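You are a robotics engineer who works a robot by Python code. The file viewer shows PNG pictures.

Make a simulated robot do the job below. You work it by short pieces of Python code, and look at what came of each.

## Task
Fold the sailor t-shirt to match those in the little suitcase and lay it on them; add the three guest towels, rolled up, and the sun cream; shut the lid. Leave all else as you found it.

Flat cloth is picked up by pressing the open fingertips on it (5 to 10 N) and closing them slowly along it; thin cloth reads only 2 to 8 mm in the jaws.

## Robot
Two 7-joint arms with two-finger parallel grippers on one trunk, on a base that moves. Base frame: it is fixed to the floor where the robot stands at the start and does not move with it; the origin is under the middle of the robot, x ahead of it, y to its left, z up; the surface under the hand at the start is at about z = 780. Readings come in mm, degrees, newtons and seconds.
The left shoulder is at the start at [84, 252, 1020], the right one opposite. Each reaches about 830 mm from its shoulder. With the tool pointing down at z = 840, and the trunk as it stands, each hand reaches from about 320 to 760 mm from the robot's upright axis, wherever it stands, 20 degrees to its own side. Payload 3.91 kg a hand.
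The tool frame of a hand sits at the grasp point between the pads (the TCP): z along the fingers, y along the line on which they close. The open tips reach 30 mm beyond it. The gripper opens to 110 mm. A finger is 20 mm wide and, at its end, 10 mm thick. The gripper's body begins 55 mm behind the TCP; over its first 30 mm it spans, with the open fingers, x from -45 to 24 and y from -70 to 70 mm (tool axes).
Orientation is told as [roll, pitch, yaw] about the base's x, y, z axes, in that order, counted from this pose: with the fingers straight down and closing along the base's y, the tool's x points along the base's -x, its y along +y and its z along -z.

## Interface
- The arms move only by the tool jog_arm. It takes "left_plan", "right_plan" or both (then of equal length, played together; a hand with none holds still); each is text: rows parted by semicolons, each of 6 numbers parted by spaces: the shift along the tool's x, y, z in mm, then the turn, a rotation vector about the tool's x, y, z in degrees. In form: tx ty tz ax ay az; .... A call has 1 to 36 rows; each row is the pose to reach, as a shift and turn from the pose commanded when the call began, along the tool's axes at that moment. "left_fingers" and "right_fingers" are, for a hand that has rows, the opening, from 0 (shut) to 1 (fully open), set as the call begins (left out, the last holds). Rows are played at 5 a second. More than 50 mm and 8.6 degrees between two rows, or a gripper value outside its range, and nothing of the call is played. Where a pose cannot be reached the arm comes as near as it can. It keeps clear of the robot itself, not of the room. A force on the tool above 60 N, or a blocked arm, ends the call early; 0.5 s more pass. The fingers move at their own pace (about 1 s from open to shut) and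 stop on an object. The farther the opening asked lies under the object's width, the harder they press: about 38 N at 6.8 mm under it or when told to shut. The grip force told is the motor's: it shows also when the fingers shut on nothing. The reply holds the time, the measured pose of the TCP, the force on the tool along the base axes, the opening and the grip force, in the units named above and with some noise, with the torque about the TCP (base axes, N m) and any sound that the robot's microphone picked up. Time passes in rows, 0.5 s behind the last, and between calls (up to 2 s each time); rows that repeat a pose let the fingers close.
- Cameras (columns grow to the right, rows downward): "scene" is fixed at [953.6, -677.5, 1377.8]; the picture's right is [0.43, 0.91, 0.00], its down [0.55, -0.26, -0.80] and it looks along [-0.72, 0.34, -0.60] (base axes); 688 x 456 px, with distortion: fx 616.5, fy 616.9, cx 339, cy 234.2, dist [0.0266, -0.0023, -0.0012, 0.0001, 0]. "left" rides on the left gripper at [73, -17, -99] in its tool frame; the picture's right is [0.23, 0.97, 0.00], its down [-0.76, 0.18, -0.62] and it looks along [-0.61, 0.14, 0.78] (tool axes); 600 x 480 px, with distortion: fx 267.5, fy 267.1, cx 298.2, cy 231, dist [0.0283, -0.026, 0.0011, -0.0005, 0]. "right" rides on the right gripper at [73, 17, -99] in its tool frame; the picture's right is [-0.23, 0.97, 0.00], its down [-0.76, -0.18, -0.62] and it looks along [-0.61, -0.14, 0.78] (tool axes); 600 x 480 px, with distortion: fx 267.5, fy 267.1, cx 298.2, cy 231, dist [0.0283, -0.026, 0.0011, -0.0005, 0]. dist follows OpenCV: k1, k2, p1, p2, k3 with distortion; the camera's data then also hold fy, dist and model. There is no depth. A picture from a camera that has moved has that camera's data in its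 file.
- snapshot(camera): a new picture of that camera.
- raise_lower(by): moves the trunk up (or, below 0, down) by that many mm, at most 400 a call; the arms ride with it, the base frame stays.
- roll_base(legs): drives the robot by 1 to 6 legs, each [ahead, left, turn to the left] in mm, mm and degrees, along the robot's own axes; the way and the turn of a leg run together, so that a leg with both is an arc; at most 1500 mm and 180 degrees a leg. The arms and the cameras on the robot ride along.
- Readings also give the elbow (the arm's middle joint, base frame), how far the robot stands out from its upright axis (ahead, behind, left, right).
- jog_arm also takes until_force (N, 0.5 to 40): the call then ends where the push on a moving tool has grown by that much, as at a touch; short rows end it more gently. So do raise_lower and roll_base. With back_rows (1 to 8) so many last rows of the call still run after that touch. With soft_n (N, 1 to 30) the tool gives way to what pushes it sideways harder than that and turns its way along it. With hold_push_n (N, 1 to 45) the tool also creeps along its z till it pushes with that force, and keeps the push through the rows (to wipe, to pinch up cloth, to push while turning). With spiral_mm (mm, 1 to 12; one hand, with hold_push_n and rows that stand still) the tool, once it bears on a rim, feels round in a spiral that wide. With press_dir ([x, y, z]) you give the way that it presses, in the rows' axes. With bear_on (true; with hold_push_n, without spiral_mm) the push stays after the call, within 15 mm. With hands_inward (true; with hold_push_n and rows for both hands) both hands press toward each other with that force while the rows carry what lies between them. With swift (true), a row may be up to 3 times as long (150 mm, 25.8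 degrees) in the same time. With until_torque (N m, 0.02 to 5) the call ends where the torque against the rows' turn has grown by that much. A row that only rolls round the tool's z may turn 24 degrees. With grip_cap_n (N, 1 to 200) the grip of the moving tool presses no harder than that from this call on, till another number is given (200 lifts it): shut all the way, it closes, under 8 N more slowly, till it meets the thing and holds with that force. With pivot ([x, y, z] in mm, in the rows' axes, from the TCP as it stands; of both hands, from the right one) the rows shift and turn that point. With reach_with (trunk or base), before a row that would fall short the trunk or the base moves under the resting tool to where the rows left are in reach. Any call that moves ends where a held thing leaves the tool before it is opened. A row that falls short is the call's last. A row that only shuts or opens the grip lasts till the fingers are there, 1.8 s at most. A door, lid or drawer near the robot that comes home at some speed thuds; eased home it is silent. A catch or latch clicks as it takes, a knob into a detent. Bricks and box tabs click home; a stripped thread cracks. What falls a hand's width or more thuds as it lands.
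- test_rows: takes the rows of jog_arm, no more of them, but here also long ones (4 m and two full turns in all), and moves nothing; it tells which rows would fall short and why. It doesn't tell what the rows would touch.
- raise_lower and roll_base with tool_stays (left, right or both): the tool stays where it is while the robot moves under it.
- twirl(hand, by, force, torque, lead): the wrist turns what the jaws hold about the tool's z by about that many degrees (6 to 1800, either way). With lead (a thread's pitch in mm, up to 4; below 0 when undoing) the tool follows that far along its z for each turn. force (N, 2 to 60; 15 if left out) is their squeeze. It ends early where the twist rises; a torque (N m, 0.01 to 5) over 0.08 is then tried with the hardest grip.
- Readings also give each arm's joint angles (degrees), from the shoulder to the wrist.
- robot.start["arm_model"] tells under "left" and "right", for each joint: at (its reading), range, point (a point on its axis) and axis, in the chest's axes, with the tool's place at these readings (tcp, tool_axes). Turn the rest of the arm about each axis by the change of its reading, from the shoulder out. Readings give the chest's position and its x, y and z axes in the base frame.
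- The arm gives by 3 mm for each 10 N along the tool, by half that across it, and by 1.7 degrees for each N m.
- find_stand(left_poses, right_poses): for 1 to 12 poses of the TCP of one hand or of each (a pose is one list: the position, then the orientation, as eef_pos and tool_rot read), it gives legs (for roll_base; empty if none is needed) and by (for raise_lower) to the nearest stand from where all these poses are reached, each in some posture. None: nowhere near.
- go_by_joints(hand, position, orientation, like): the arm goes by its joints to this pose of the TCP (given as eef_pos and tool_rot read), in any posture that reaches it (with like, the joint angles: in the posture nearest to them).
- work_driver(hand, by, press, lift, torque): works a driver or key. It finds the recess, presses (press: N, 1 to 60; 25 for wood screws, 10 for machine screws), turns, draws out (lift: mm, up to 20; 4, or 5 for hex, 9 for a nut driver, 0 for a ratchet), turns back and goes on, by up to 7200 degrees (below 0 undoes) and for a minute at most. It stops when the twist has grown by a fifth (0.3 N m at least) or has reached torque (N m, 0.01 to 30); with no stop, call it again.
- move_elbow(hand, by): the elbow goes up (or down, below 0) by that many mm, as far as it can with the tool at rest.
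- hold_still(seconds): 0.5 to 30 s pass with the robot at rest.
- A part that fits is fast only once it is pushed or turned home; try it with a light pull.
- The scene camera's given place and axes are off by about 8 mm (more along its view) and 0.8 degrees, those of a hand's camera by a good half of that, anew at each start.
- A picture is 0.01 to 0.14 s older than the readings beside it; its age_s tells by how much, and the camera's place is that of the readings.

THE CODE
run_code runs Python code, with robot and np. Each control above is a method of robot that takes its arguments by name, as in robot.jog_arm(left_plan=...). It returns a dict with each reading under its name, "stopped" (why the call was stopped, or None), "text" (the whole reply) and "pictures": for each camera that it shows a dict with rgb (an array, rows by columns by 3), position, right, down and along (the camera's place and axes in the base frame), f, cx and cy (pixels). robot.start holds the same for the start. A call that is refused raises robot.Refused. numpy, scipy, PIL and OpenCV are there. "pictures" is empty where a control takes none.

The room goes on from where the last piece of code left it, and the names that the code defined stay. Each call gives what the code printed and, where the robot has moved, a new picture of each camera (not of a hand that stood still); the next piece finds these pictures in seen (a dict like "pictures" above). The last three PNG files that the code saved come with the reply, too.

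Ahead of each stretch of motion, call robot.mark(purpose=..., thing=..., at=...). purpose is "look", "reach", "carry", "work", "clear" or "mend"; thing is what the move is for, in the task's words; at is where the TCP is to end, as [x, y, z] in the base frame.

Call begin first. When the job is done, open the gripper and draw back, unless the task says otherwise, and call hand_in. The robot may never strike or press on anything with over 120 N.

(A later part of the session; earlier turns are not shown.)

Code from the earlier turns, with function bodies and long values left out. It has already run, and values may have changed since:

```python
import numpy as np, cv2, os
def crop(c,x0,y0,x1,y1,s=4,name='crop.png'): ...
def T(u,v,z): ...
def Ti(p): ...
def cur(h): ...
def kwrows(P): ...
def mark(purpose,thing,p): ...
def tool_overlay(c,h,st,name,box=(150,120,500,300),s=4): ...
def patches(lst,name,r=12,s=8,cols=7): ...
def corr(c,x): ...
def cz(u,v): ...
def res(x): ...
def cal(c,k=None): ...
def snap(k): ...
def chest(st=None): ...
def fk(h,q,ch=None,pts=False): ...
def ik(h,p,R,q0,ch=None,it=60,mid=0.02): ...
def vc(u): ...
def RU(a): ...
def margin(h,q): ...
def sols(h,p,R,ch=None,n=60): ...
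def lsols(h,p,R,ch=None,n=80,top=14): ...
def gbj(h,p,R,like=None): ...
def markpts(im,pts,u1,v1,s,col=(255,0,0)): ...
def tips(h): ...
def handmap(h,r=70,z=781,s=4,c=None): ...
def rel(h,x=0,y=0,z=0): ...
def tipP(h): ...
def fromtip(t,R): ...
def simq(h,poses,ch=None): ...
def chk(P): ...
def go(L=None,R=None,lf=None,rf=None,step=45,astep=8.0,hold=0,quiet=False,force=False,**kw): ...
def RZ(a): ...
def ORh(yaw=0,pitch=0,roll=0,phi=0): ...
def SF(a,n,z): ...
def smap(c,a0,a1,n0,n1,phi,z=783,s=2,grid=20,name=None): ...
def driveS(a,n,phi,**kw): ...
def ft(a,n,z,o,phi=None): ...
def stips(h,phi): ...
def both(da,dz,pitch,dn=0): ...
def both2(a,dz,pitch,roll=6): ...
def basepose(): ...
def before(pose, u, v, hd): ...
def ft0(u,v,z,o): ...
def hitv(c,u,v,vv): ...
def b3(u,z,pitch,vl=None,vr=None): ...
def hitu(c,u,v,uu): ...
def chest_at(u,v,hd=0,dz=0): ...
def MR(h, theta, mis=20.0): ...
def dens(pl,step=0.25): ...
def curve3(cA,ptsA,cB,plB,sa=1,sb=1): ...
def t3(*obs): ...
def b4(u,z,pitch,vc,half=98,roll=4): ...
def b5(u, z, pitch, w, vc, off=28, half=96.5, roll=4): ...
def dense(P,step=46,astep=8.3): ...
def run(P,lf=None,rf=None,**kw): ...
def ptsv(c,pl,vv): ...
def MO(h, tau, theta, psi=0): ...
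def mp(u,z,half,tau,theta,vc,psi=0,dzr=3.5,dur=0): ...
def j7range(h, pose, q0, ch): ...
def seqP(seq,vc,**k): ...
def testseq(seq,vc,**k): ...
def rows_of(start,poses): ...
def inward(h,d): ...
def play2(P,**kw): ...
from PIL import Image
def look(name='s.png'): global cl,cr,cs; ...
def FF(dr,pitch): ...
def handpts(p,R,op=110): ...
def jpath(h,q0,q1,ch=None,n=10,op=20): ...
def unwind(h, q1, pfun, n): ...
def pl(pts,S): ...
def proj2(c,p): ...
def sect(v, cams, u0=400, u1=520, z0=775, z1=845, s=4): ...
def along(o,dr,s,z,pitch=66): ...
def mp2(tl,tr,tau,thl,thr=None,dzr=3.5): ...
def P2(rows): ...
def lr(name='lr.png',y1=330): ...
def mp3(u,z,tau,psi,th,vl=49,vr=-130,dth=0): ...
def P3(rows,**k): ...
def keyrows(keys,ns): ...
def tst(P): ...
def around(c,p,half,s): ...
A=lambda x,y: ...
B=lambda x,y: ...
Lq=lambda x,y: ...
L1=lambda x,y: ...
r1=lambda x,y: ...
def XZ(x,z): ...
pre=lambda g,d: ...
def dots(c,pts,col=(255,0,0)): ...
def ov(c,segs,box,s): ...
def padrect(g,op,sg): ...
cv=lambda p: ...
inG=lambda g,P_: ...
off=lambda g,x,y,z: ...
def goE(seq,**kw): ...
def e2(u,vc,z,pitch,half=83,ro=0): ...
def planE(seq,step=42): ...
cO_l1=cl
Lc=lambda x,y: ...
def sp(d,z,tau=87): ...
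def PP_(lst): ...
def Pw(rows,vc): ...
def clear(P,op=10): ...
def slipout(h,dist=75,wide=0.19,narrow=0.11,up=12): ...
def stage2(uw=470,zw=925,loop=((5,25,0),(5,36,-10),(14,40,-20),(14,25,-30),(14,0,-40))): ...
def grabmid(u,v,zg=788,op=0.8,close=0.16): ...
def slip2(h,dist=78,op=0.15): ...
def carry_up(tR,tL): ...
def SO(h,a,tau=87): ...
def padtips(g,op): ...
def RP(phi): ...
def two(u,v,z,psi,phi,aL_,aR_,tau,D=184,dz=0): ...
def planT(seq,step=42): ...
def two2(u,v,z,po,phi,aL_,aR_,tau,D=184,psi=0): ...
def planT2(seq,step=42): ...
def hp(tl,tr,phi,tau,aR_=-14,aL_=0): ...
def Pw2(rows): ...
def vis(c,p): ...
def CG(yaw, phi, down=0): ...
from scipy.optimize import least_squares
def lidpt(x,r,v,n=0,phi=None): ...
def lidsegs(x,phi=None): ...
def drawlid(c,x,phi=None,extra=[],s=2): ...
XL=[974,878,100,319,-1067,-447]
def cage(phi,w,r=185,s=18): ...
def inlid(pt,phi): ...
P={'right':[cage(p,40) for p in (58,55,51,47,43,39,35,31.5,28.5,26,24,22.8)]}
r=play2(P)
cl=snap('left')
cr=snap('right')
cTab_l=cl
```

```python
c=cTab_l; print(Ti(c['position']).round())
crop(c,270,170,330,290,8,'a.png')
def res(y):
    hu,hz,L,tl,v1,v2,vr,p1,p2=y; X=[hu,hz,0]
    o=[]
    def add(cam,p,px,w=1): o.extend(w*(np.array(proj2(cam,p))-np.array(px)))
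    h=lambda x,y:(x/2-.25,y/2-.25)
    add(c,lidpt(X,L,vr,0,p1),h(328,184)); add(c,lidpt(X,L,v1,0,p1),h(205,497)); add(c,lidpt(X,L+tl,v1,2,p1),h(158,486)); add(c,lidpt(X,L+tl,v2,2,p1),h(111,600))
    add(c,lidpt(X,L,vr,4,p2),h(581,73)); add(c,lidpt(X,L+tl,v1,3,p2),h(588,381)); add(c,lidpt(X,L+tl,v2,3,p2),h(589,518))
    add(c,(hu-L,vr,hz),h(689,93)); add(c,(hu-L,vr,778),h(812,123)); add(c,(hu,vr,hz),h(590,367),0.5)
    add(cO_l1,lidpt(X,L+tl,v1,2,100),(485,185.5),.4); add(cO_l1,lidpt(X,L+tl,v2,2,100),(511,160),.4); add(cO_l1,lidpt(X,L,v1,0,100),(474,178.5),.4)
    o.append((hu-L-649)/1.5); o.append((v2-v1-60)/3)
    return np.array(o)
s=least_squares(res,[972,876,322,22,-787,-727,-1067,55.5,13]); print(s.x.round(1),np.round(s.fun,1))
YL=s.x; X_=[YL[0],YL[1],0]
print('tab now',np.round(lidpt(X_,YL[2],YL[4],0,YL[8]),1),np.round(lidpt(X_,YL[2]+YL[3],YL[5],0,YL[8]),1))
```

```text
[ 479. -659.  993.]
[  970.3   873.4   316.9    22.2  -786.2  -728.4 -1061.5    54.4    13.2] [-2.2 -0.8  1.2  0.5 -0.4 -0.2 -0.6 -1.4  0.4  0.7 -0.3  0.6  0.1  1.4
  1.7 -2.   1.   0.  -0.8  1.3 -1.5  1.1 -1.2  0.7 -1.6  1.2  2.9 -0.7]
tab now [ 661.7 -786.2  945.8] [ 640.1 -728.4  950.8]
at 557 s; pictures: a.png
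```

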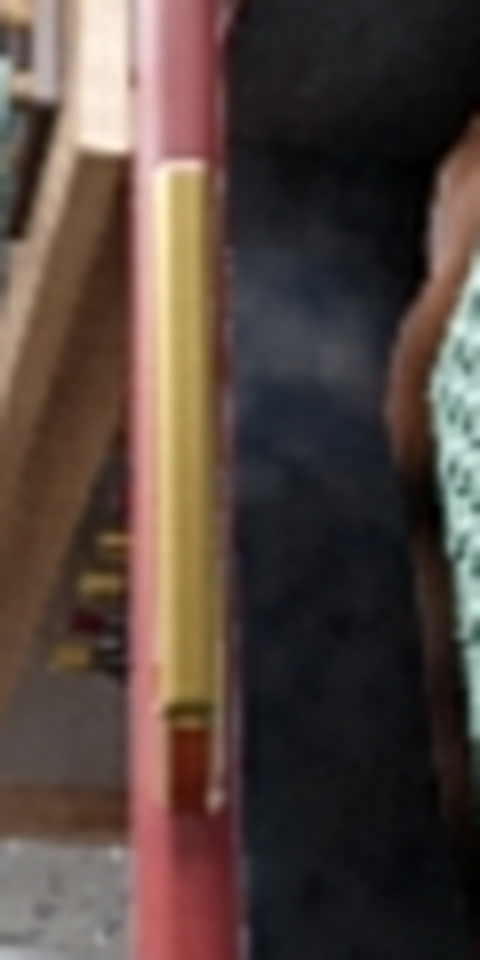

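```python
RT2=MO('left',6,0,30)
W=[fromtip((612,-753,960),MO('left',6,0,25)),fromtip((628,-760,958.5),MO('left',6,0,28)),fromtip((640,-764,958),RT2),fromtip((646,-765,958),RT2)]
mark('reach','lid',W[-1][0])
r=play2({'left':W},quiet=True); F0=np.array(r['left_contact_force']); print(F0, r['right_contact_force'])
r=play2({'left':[fromtip((646,-765,z),RT2) for z in (958,959,960.5,961)]},lf=0.17)
cs=snap('scene'); cl=snap('left'); cr=snap('right')
crop(cl,200,100,420,300,4,'a.png')
```

```text
| left joints allow a turn about the tool's z of: [360.0, -100.0]
[2.  0.4 1.3] [-0.7, 1.1, -3.3]
  | left joints allow a turn about the tool's z of: [360.0, -100.0]
l uvz [ 631.2 -739.3  964.2] zaxis [ 0.5  -0.86 -0.11] yaxis [-0.05  0.09 -0.99] F [ 2.   0.9 -0.2] open 18.7 gf 1.0 q [92, 45, -63, 137, 28, -34, 136] elb [ 480. -285.  898.]
r uvz [  797.2 -1077.4   939.2] zaxis [ 0.23  0.97 -0.  ] yaxis [-0.37  0.09 -0.92] F [-0.1  0.5 -0.7] open 40.1 gf 1.0 q [83, 46, -25, 67, 138, -78, -143] elb [  451. -1235.   882.]
t 559.6 base uv [ 172. -750.] hd -0.2 chest [ 239. -752. 1034.] travel [-283.0, 231.0] out [690.0, 320.0, 540.0, 570.0]
at 560 s; pictures: scene, left, a.png
```

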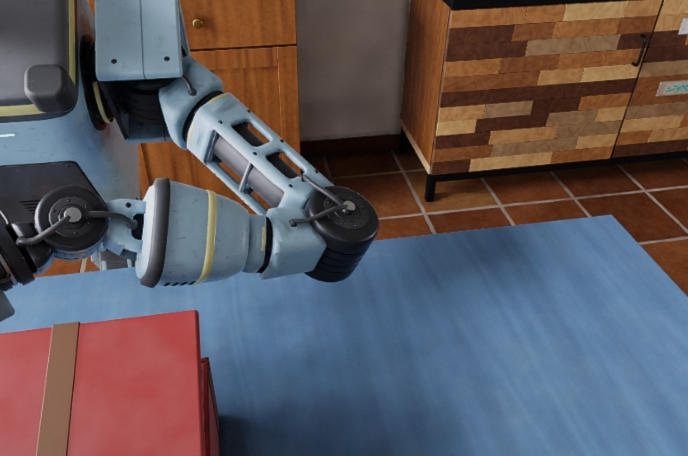

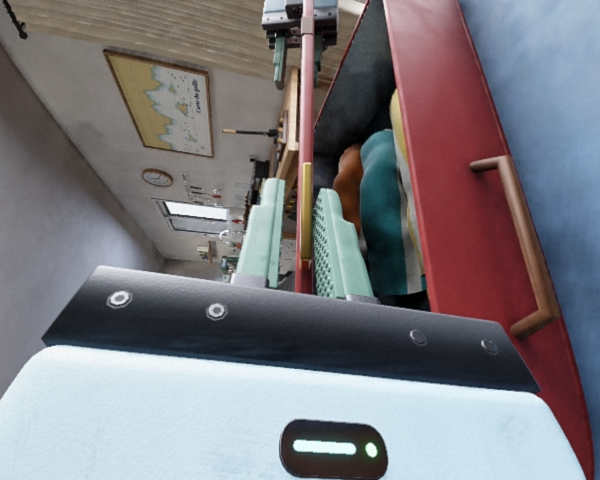

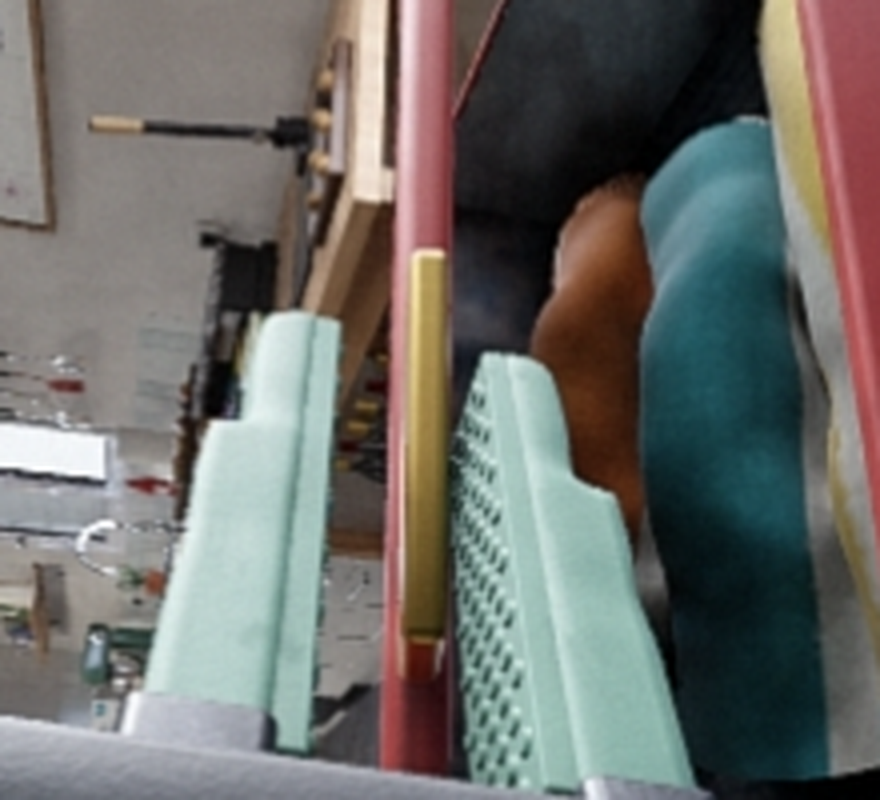

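```python
def lrow(z,tau):
    ph=np.arcsin(np.clip((z-10-YL[1])/325,0,1)); u=635.5+ (1-np.cos(ph))*325*1.1
    return fromtip((u,-765,z),MO('left',tau,0,30))
for tend in (6,14,20):
    rows=[lrow(z,6+(tend-6)*(961-z)/78) for z in (955,945,932,918,905,895,888,883,878)]
    t=robot.test_rows(**kwrows({'left':rows}))['text']; print(tend,t[:400]); print(simq('left',rows)[-1])
print(handpts(*rows[-1],19).round().astype(int).tolist())
```

```text
6 every row is in reach
([77, 45, -65, 134, 15, -26, 133], np.float64(0.1), [440.0, -284.0, 846.0], [526.0, -575.0, 901.0])
14 every row is in reach
([88, 46, -70, 136, 25, -35, 132], np.float64(0.0), [466.0, -283.0, 880.0], [529.0, -581.0, 933.0])
20 every row is in reach
([95, 45, -72, 136, 34, -41, 131], np.float64(0.0), [484.0, -287.0, 903.0], [533.0, -587.0, 957.0])
[[647, -695, 974], [633, -671, 984], [622, -652, 843], [608, -628, 854], [587, -730, 974], [573, -706, 984], [563, -687, 843], [549, -662, 854], [648, -766, 896], [641, -754, 860], [630, -776, 896], [623, -764, 860], [497, -706, 924], [507, -688, 896], [517, -706, 952]]
at 560 s; pictures: scene
```

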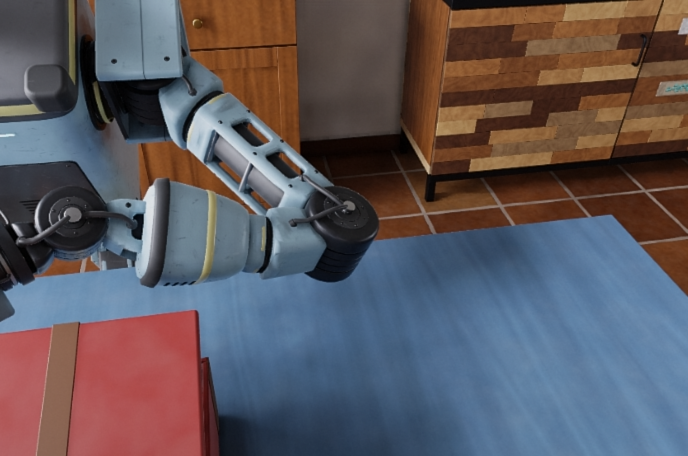

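```python
gR=cur('right'); fRr=gR[1][:,2]
PR=[(gR[0]-fRr*d+T(e,0,z),gR[1]) for d,e,z in [(3,0,-3),(15,0,-4),(38,0,-4),(64,-4,0),(82,-18,8),(92,-42,18),(96,-72,28),(98,-104,36),(98,-132,42),(98,-152,46),(98,-162,48),(98,-165,48),(98,-165,48)]]
hl=cur('left')
PL=[hl,hl,hl]+[lrow(z,6+12*(961-z)/77) for z in (958,951,941,929,917,906,897,891,887,885)]
P={'left':PL,'right':PR}; print(tst(P))
mark('work','lid',lrow(872,18)[0])
r=play2(P)
cs=snap('scene'); cl=snap('left'); cr=snap('right')
crop(cl,200,100,420,300,4,'a.png')
```

```text
every row is in reach
  | left joints allow a turn about the tool's z of: [360.0, -110.0]
  | right joints allow a turn about the tool's z of: [320.0, -60.0]
l uvz [ 620.1 -740.1  894.3] zaxis [ 0.47 -0.83 -0.3 ] yaxis [-0.15  0.26 -0.95] F [-0.6  2.  -0.7] open 18.7 gf 1.5 q [93, 46, -71, 136, 31, -39, 132] elb [ 477. -283.  898.]
r uvz [  609.  -1173.5   986.6] zaxis [ 0.22  0.97 -0.  ] yaxis [-0.37  0.08 -0.92] F [-0.3 -0.6  0.4] open 40.1 gf 0.1 q [40, 57, 24, 96, 144, -86, -129] elb [  296. -1291.   856.]
t 562.7 base uv [ 172. -750.] hd -0.2 chest [ 239. -752. 1034.] travel [-283.0, 231.0] out [500.0, 320.0, 540.0, 650.0]
at 563 s; pictures: scene, right, left, a.png
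```

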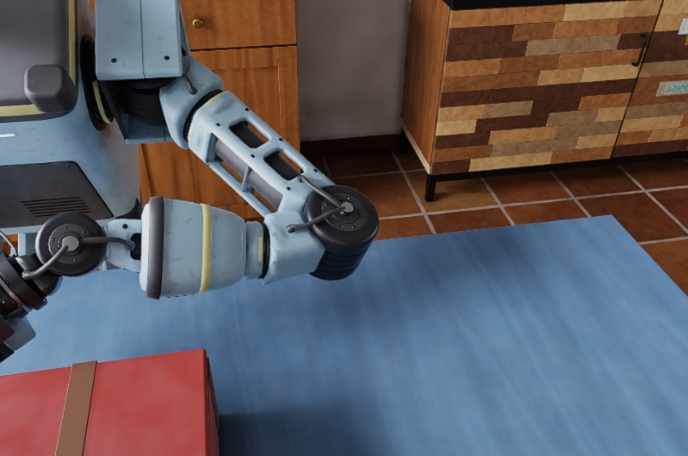

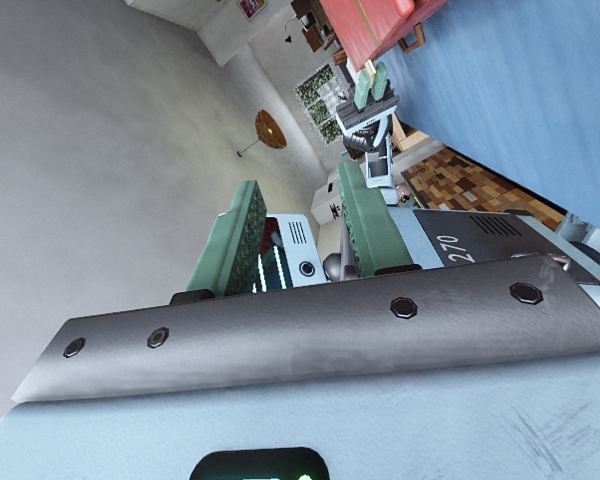

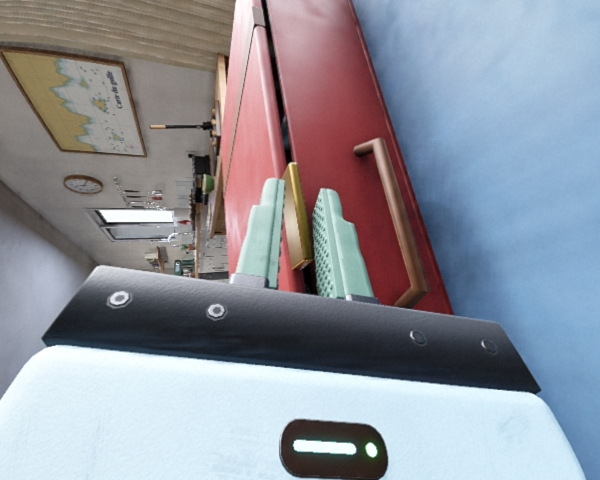

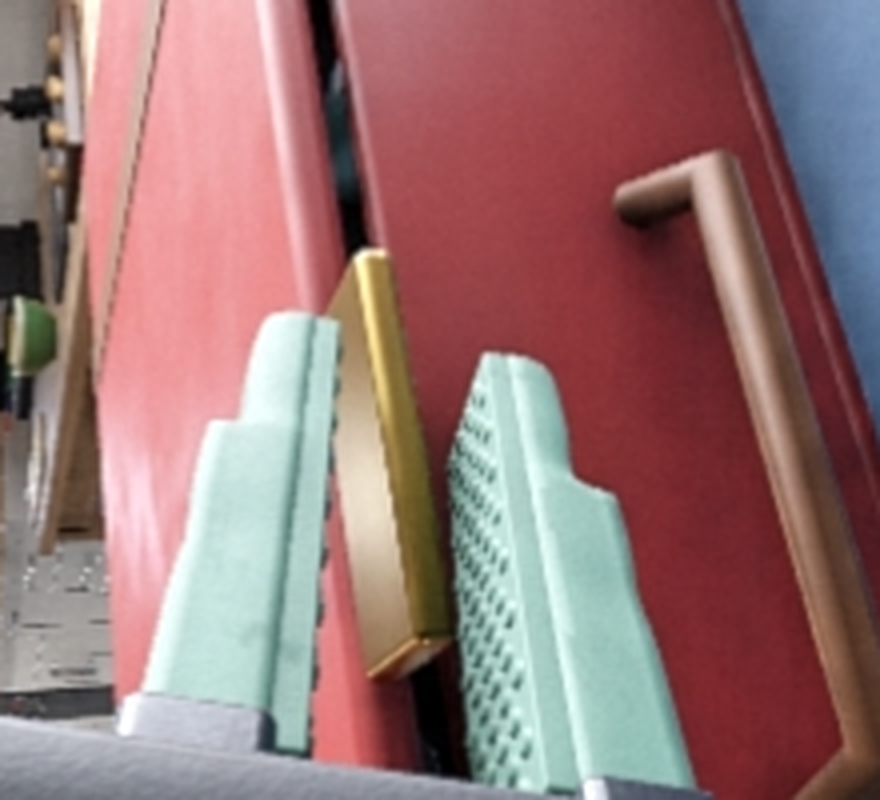

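```python
Rh=MO('left',18,0,30)
r=play2({'left':[fromtip((635.5,-765,z),Rh) for z in (883,881,879,877,875,873,871,869.5,868,866.5,865,863.5,862)]},until_force=9)
print(tipP('left'))
cs=snap('scene'); cl=snap('left'); cr=snap('right')
crop(cl,200,0,420,300,3.3,'a.png'); crop(cs,100,320,260,456,6,'s.png'); crop(cr,310,0,460,130,6,'b.png')
```

```text
| left joints allow a turn about the tool's z of: [360.0, -110.0]
  | stopped in row 9 (left hand): the force on the tool changed by as much as was asked; the commanded pose now lies on the row's line, as far along as the tool got
STOPPED: stopped in row 9 (left hand): the force on the tool changed by as much as was asked; the commanded pose now lies on the row's line, as far along as the tool got
l uvz [ 621.1 -740.9  884.5] zaxis [ 0.48 -0.82 -0.3 ] yaxis [-0.15  0.26 -0.95] F [1.7 0.9 4. ] open 18.7 gf 1.2 q [91, 45, -71, 136, 29, -38, 131] elb [ 475. -285.  889.]
r uvz [  608.9 -1173.6   986.7] zaxis [ 0.22  0.97 -0.  ] yaxis [-0.37  0.08 -0.92] F [-0.2 -0.4  0.3] open 40.1 gf 0.0 q [40, 57, 24, 96, 144, -86, -129] elb [  296. -1291.   856.]
t 565.0 base uv [ 172. -750.] hd -0.2 chest [ 239. -752. 1034.] travel [-283.0, 231.0] out [500.0, 320.0, 540.0, 650.0]
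[ 635.49445828 -765.58425243  875.42891709]
at 565 s; pictures: scene, left, a.png, s.png, b.png
```

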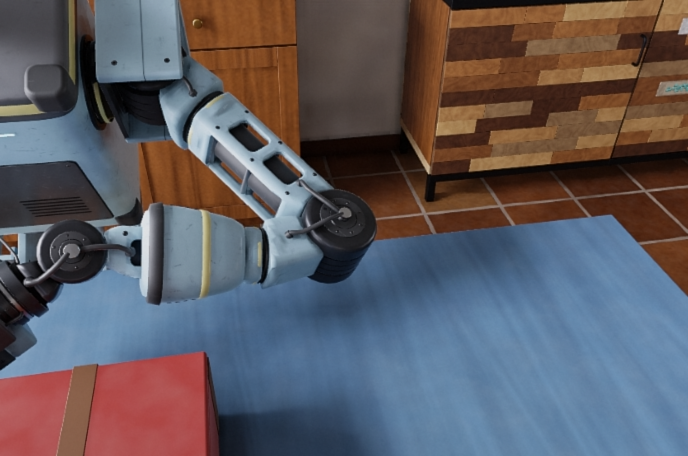

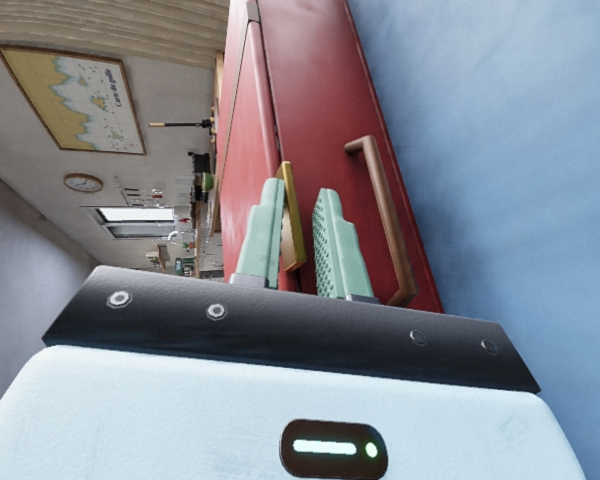

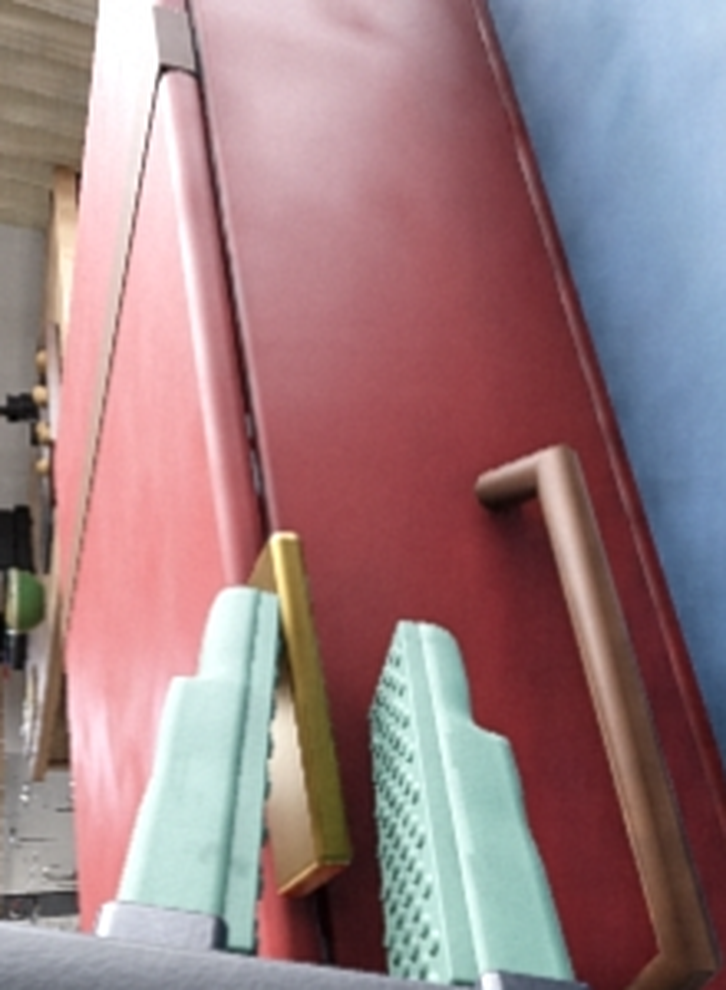

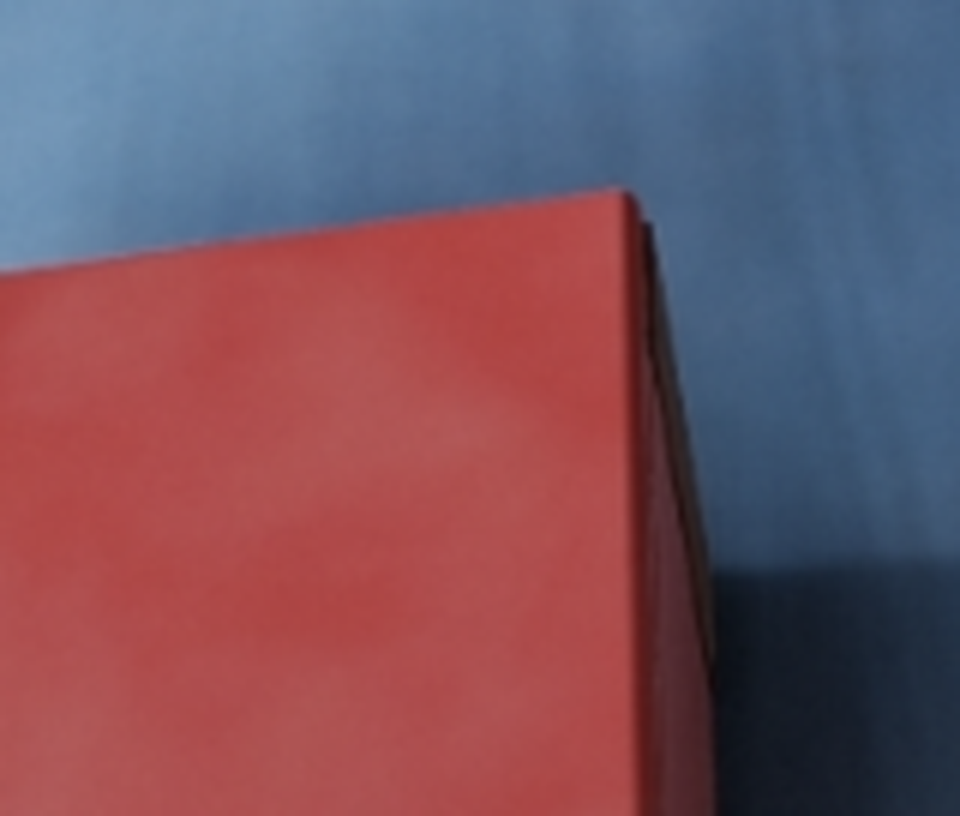

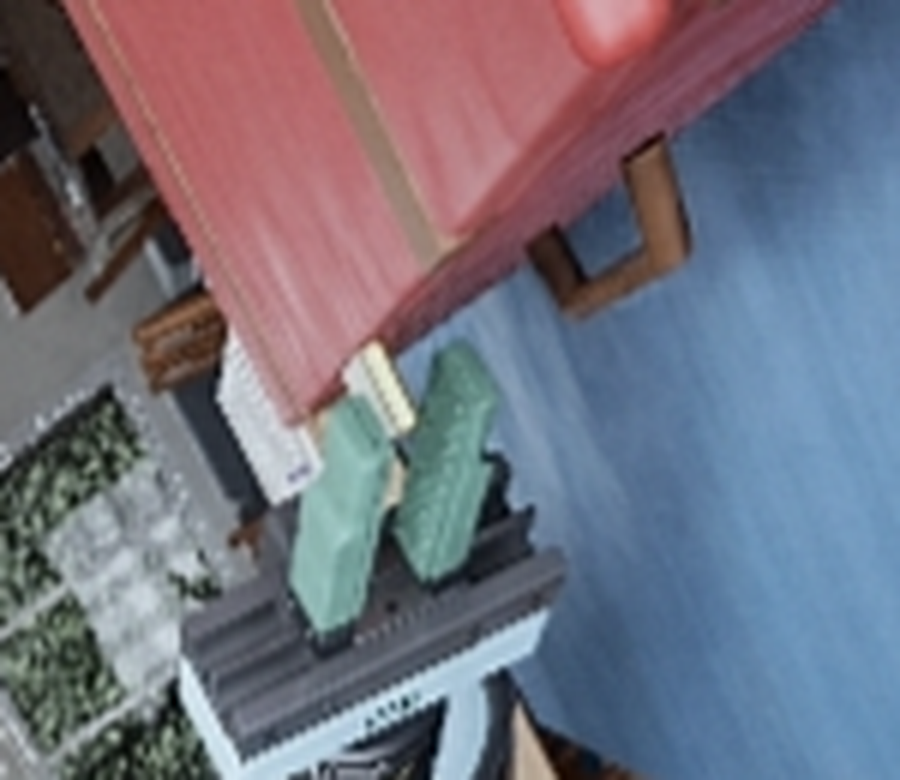

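```python
cs_b=cs; cl_b=cl; cr_b=cr
r=play2({'left':[fromtip((635.5,-765,z),Rh) for z in (874,873,872,871,870,869,868,867,866,865,864)]},until_force=22)
print(tipP('left'),[k for k in r if 'sound' in k],r['left_moment'])
cs=snap('scene'); cl=snap('left'); cr=snap('right')
f=lambda c,b,s:np.array(Image.fromarray(c['rgb'][b[1]:b[3],b[0]:b[2]]).resize(((b[2]-b[0])*s,(b[3]-b[1])*s),Image.LANCZOS))
Image.fromarray(np.hstack([f(cl_b,(230,0,320,180),6),f(cl,(230,0,320,180),6)])).save('a.png')
Image.fromarray(np.hstack([f(cs_b,(170,335,240,405),10),f(cs,(170,335,240,405),10)])).save('s.png')
```

```text
| left joints allow a turn about the tool's z of: [360.0, -110.0]
l uvz [ 620.2 -739.9  882.6] zaxis [ 0.48 -0.83 -0.28] yaxis [-0.14  0.25 -0.96] F [ 1.5  1.2 21.8] open 21.1 gf 10.0 q [89, 46, -71, 136, 28, -37, 131] elb [ 470. -283.  885.]
r uvz [  608.4 -1173.6   986.9] zaxis [ 0.22  0.97 -0.  ] yaxis [-0.37  0.08 -0.92] F [-0.2 -0.4  0.1] open 40.1 gf 0.1 q [40, 57, 24, 96, 144, -86, -129] elb [  296. -1291.   856.]
t 567.4 base uv [ 172. -750.] hd -0.2 chest [ 238. -752. 1034.] travel [-283.0, 231.0] out [500.0, 320.0, 540.0, 650.0]
[ 634.58368323 -764.80672879  874.1298724 ] [] [-0.58, 0.08, -0.27]
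at 567 s; pictures: scene, a.png, s.png
```

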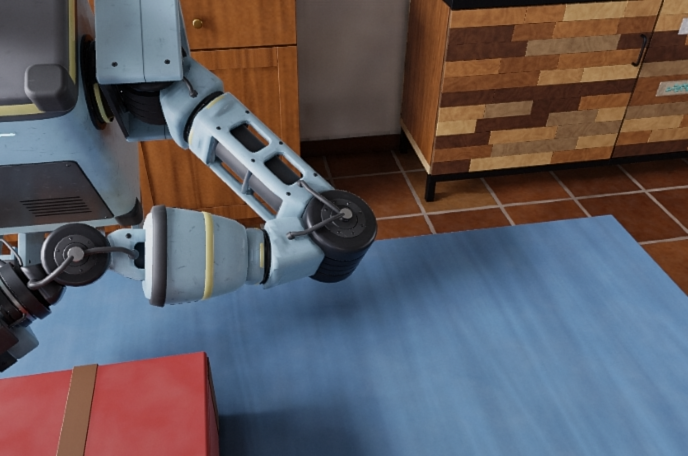

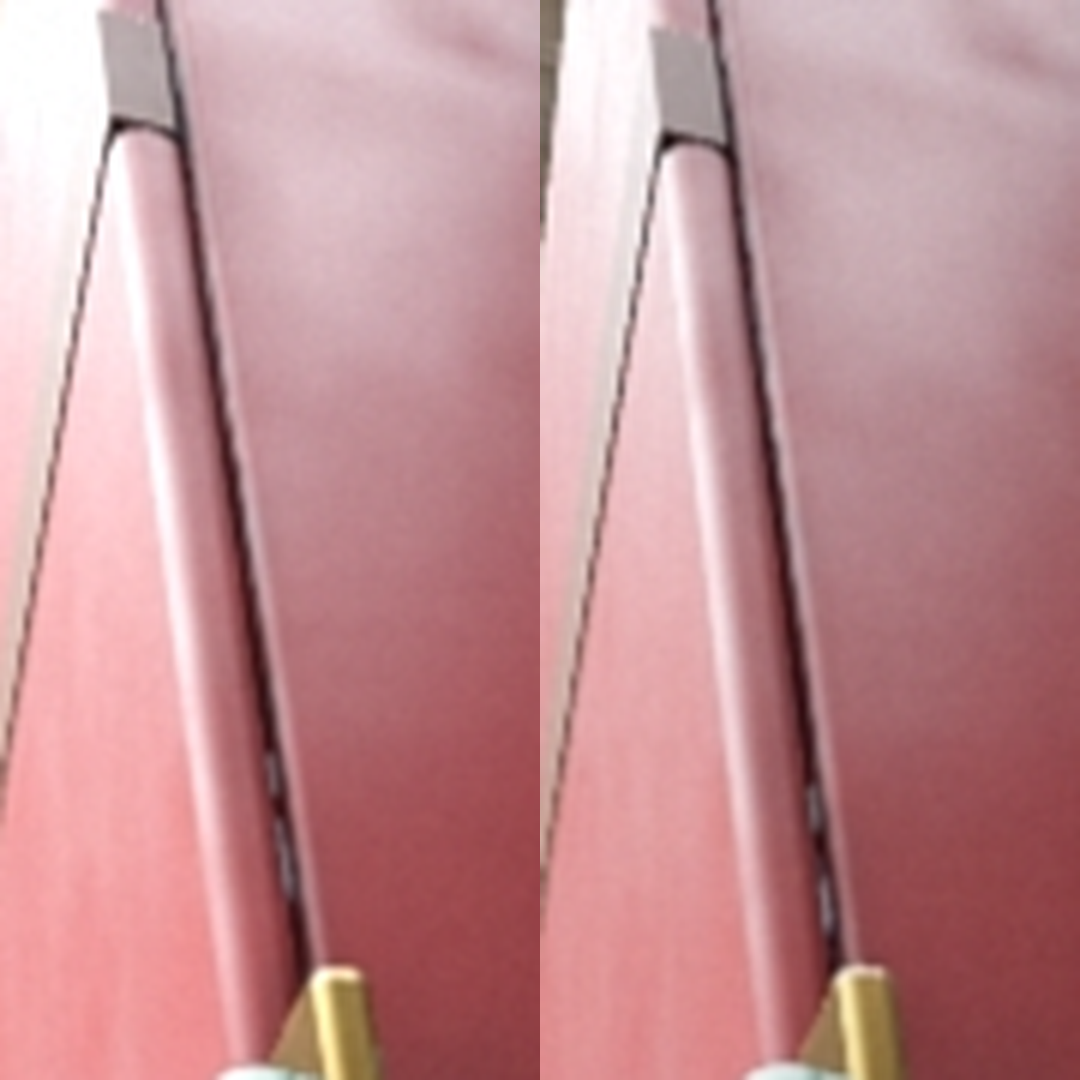

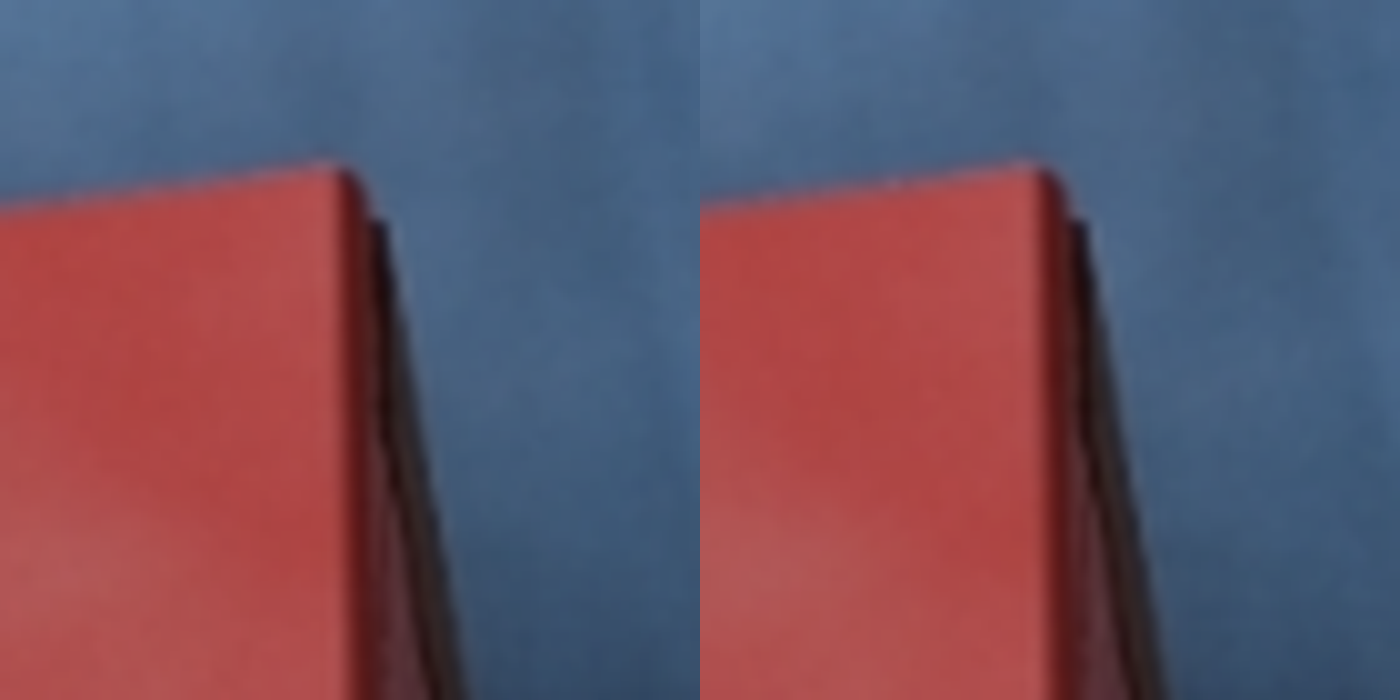

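```python
WL=[fromtip(t,MO('left',18,0,ps)) for t,ps in [((635,-765,874),30),((630,-763,878),30),((615,-757,882),28),((598,-745,892),24),((586,-725,915),18),((576,-698,945),12),((570,-668,975),8),((566,-640,1000),5)]]
gR=cur('right'); P={'left':WL,'right':[gR]*len(WL)}
print(tst(P)); print(simq('left',WL)[-1]); clear({'left':WL},50)
mark('clear','lid',WL[-1][0])
r=play2(P,lf=0.45,rf=0.6)
cs=snap('scene'); cl=snap('left'); cr=snap('right')
Image.fromarray(cl['rgb']).resize((1200,960),Image.LANCZOS).save('a.png')
```

```text
every row is in reach
([125, 76, -82, 135, 143, -35, 42], np.float64(0.1), [366.0, -185.0, 1030.0], [548.0, -431.0, 1068.0])
left low [834, 838, 842, 852, 875, 905, 935, 960] over case [840, 844, 915, '-', '-', '-', '-', '-']
  | left joints allow a turn about the tool's z of: [240.0, -130.0]
  | right joints allow a turn about the tool's z of: [320.0, -60.0]
l uvz [ 566.8 -615.3 1004.1] zaxis [ 0.08 -0.94 -0.34] yaxis [-0.04  0.33 -0.94] F [1.5 1.2 0.7] open 49.6 gf 0.0 q [112, 74, -66, 134, 134, -39, 50] elb [ 378. -189. 1007.]
r uvz [  609.4 -1173.7   986.6] zaxis [ 0.22  0.97 -0.  ] yaxis [-0.37  0.08 -0.92] F [-0.1 -0.3  0.3] open 66.0 gf 0.0 q [40, 57, 24, 96, 144, -86, -129] elb [  295. -1291.   855.]
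t 570.6 base uv [ 172. -750.] hd -0.2 chest [ 239. -752. 1034.] travel [-283.0, 231.0] out [500.0, 320.0, 630.0, 650.0]
at 571 s; pictures: scene, right, left, a.png
```

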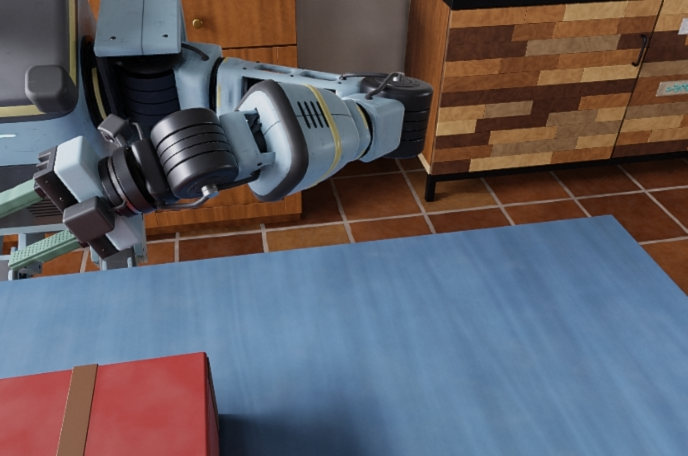

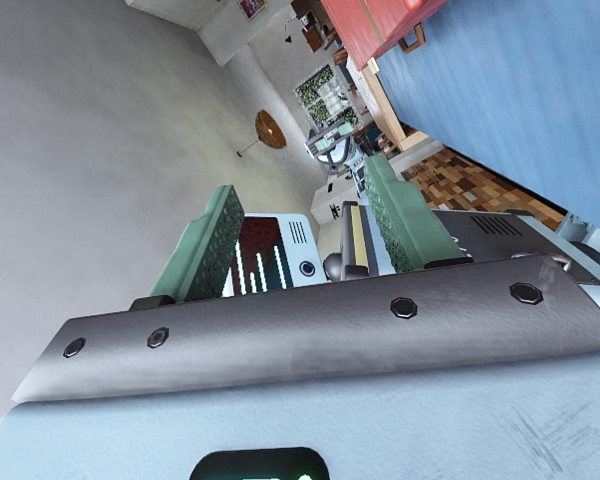

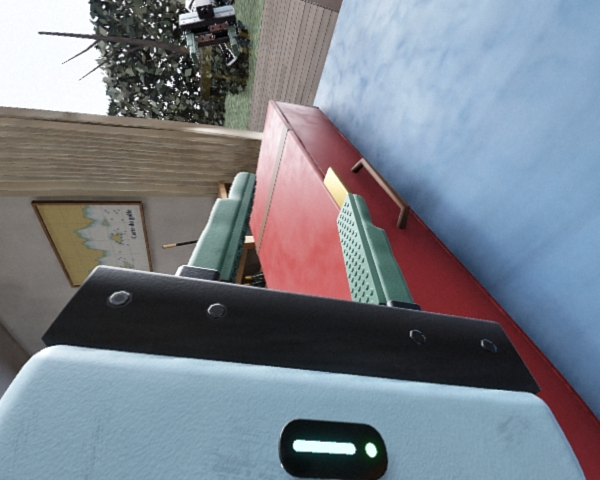

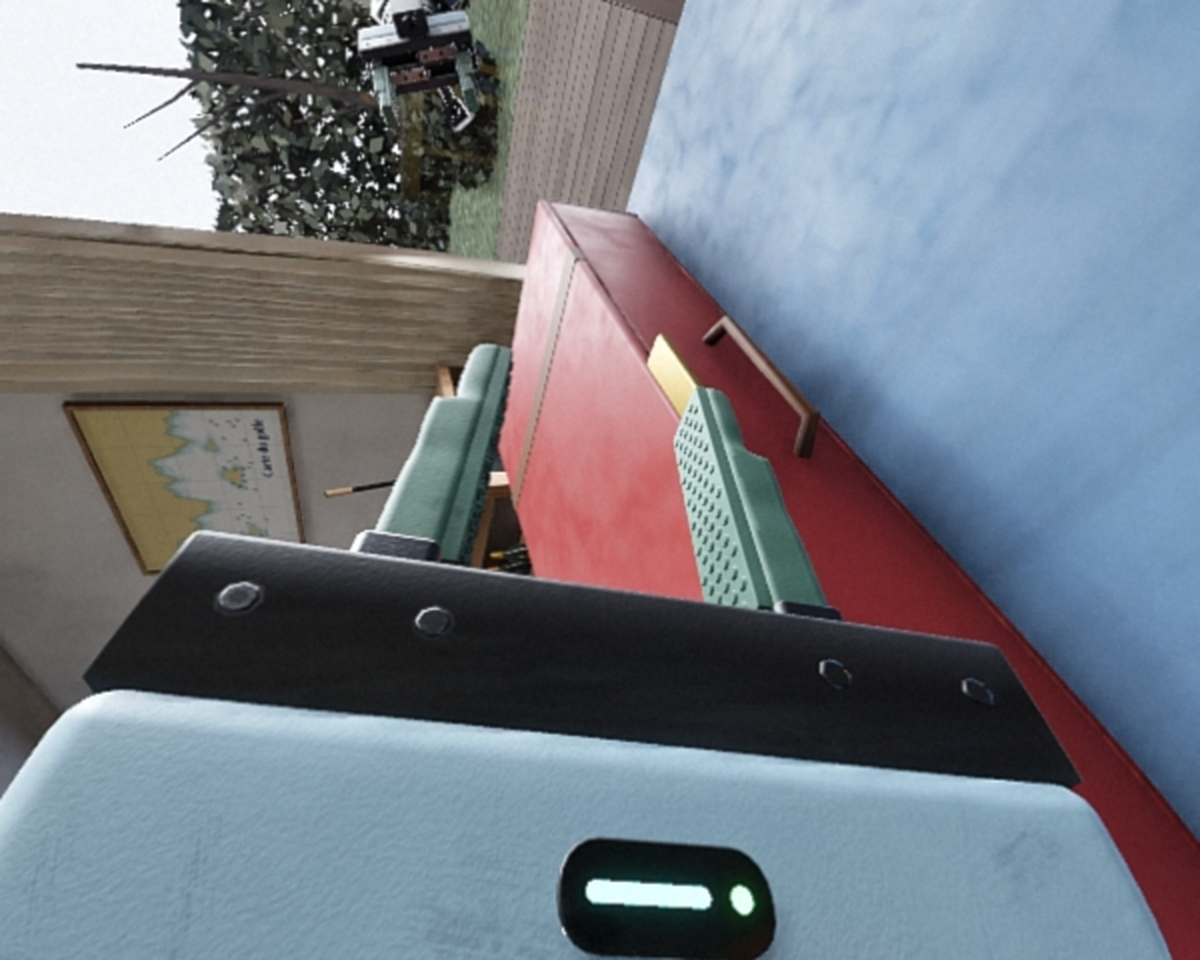

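Request:
hand_in()

```text
Handed in.
```

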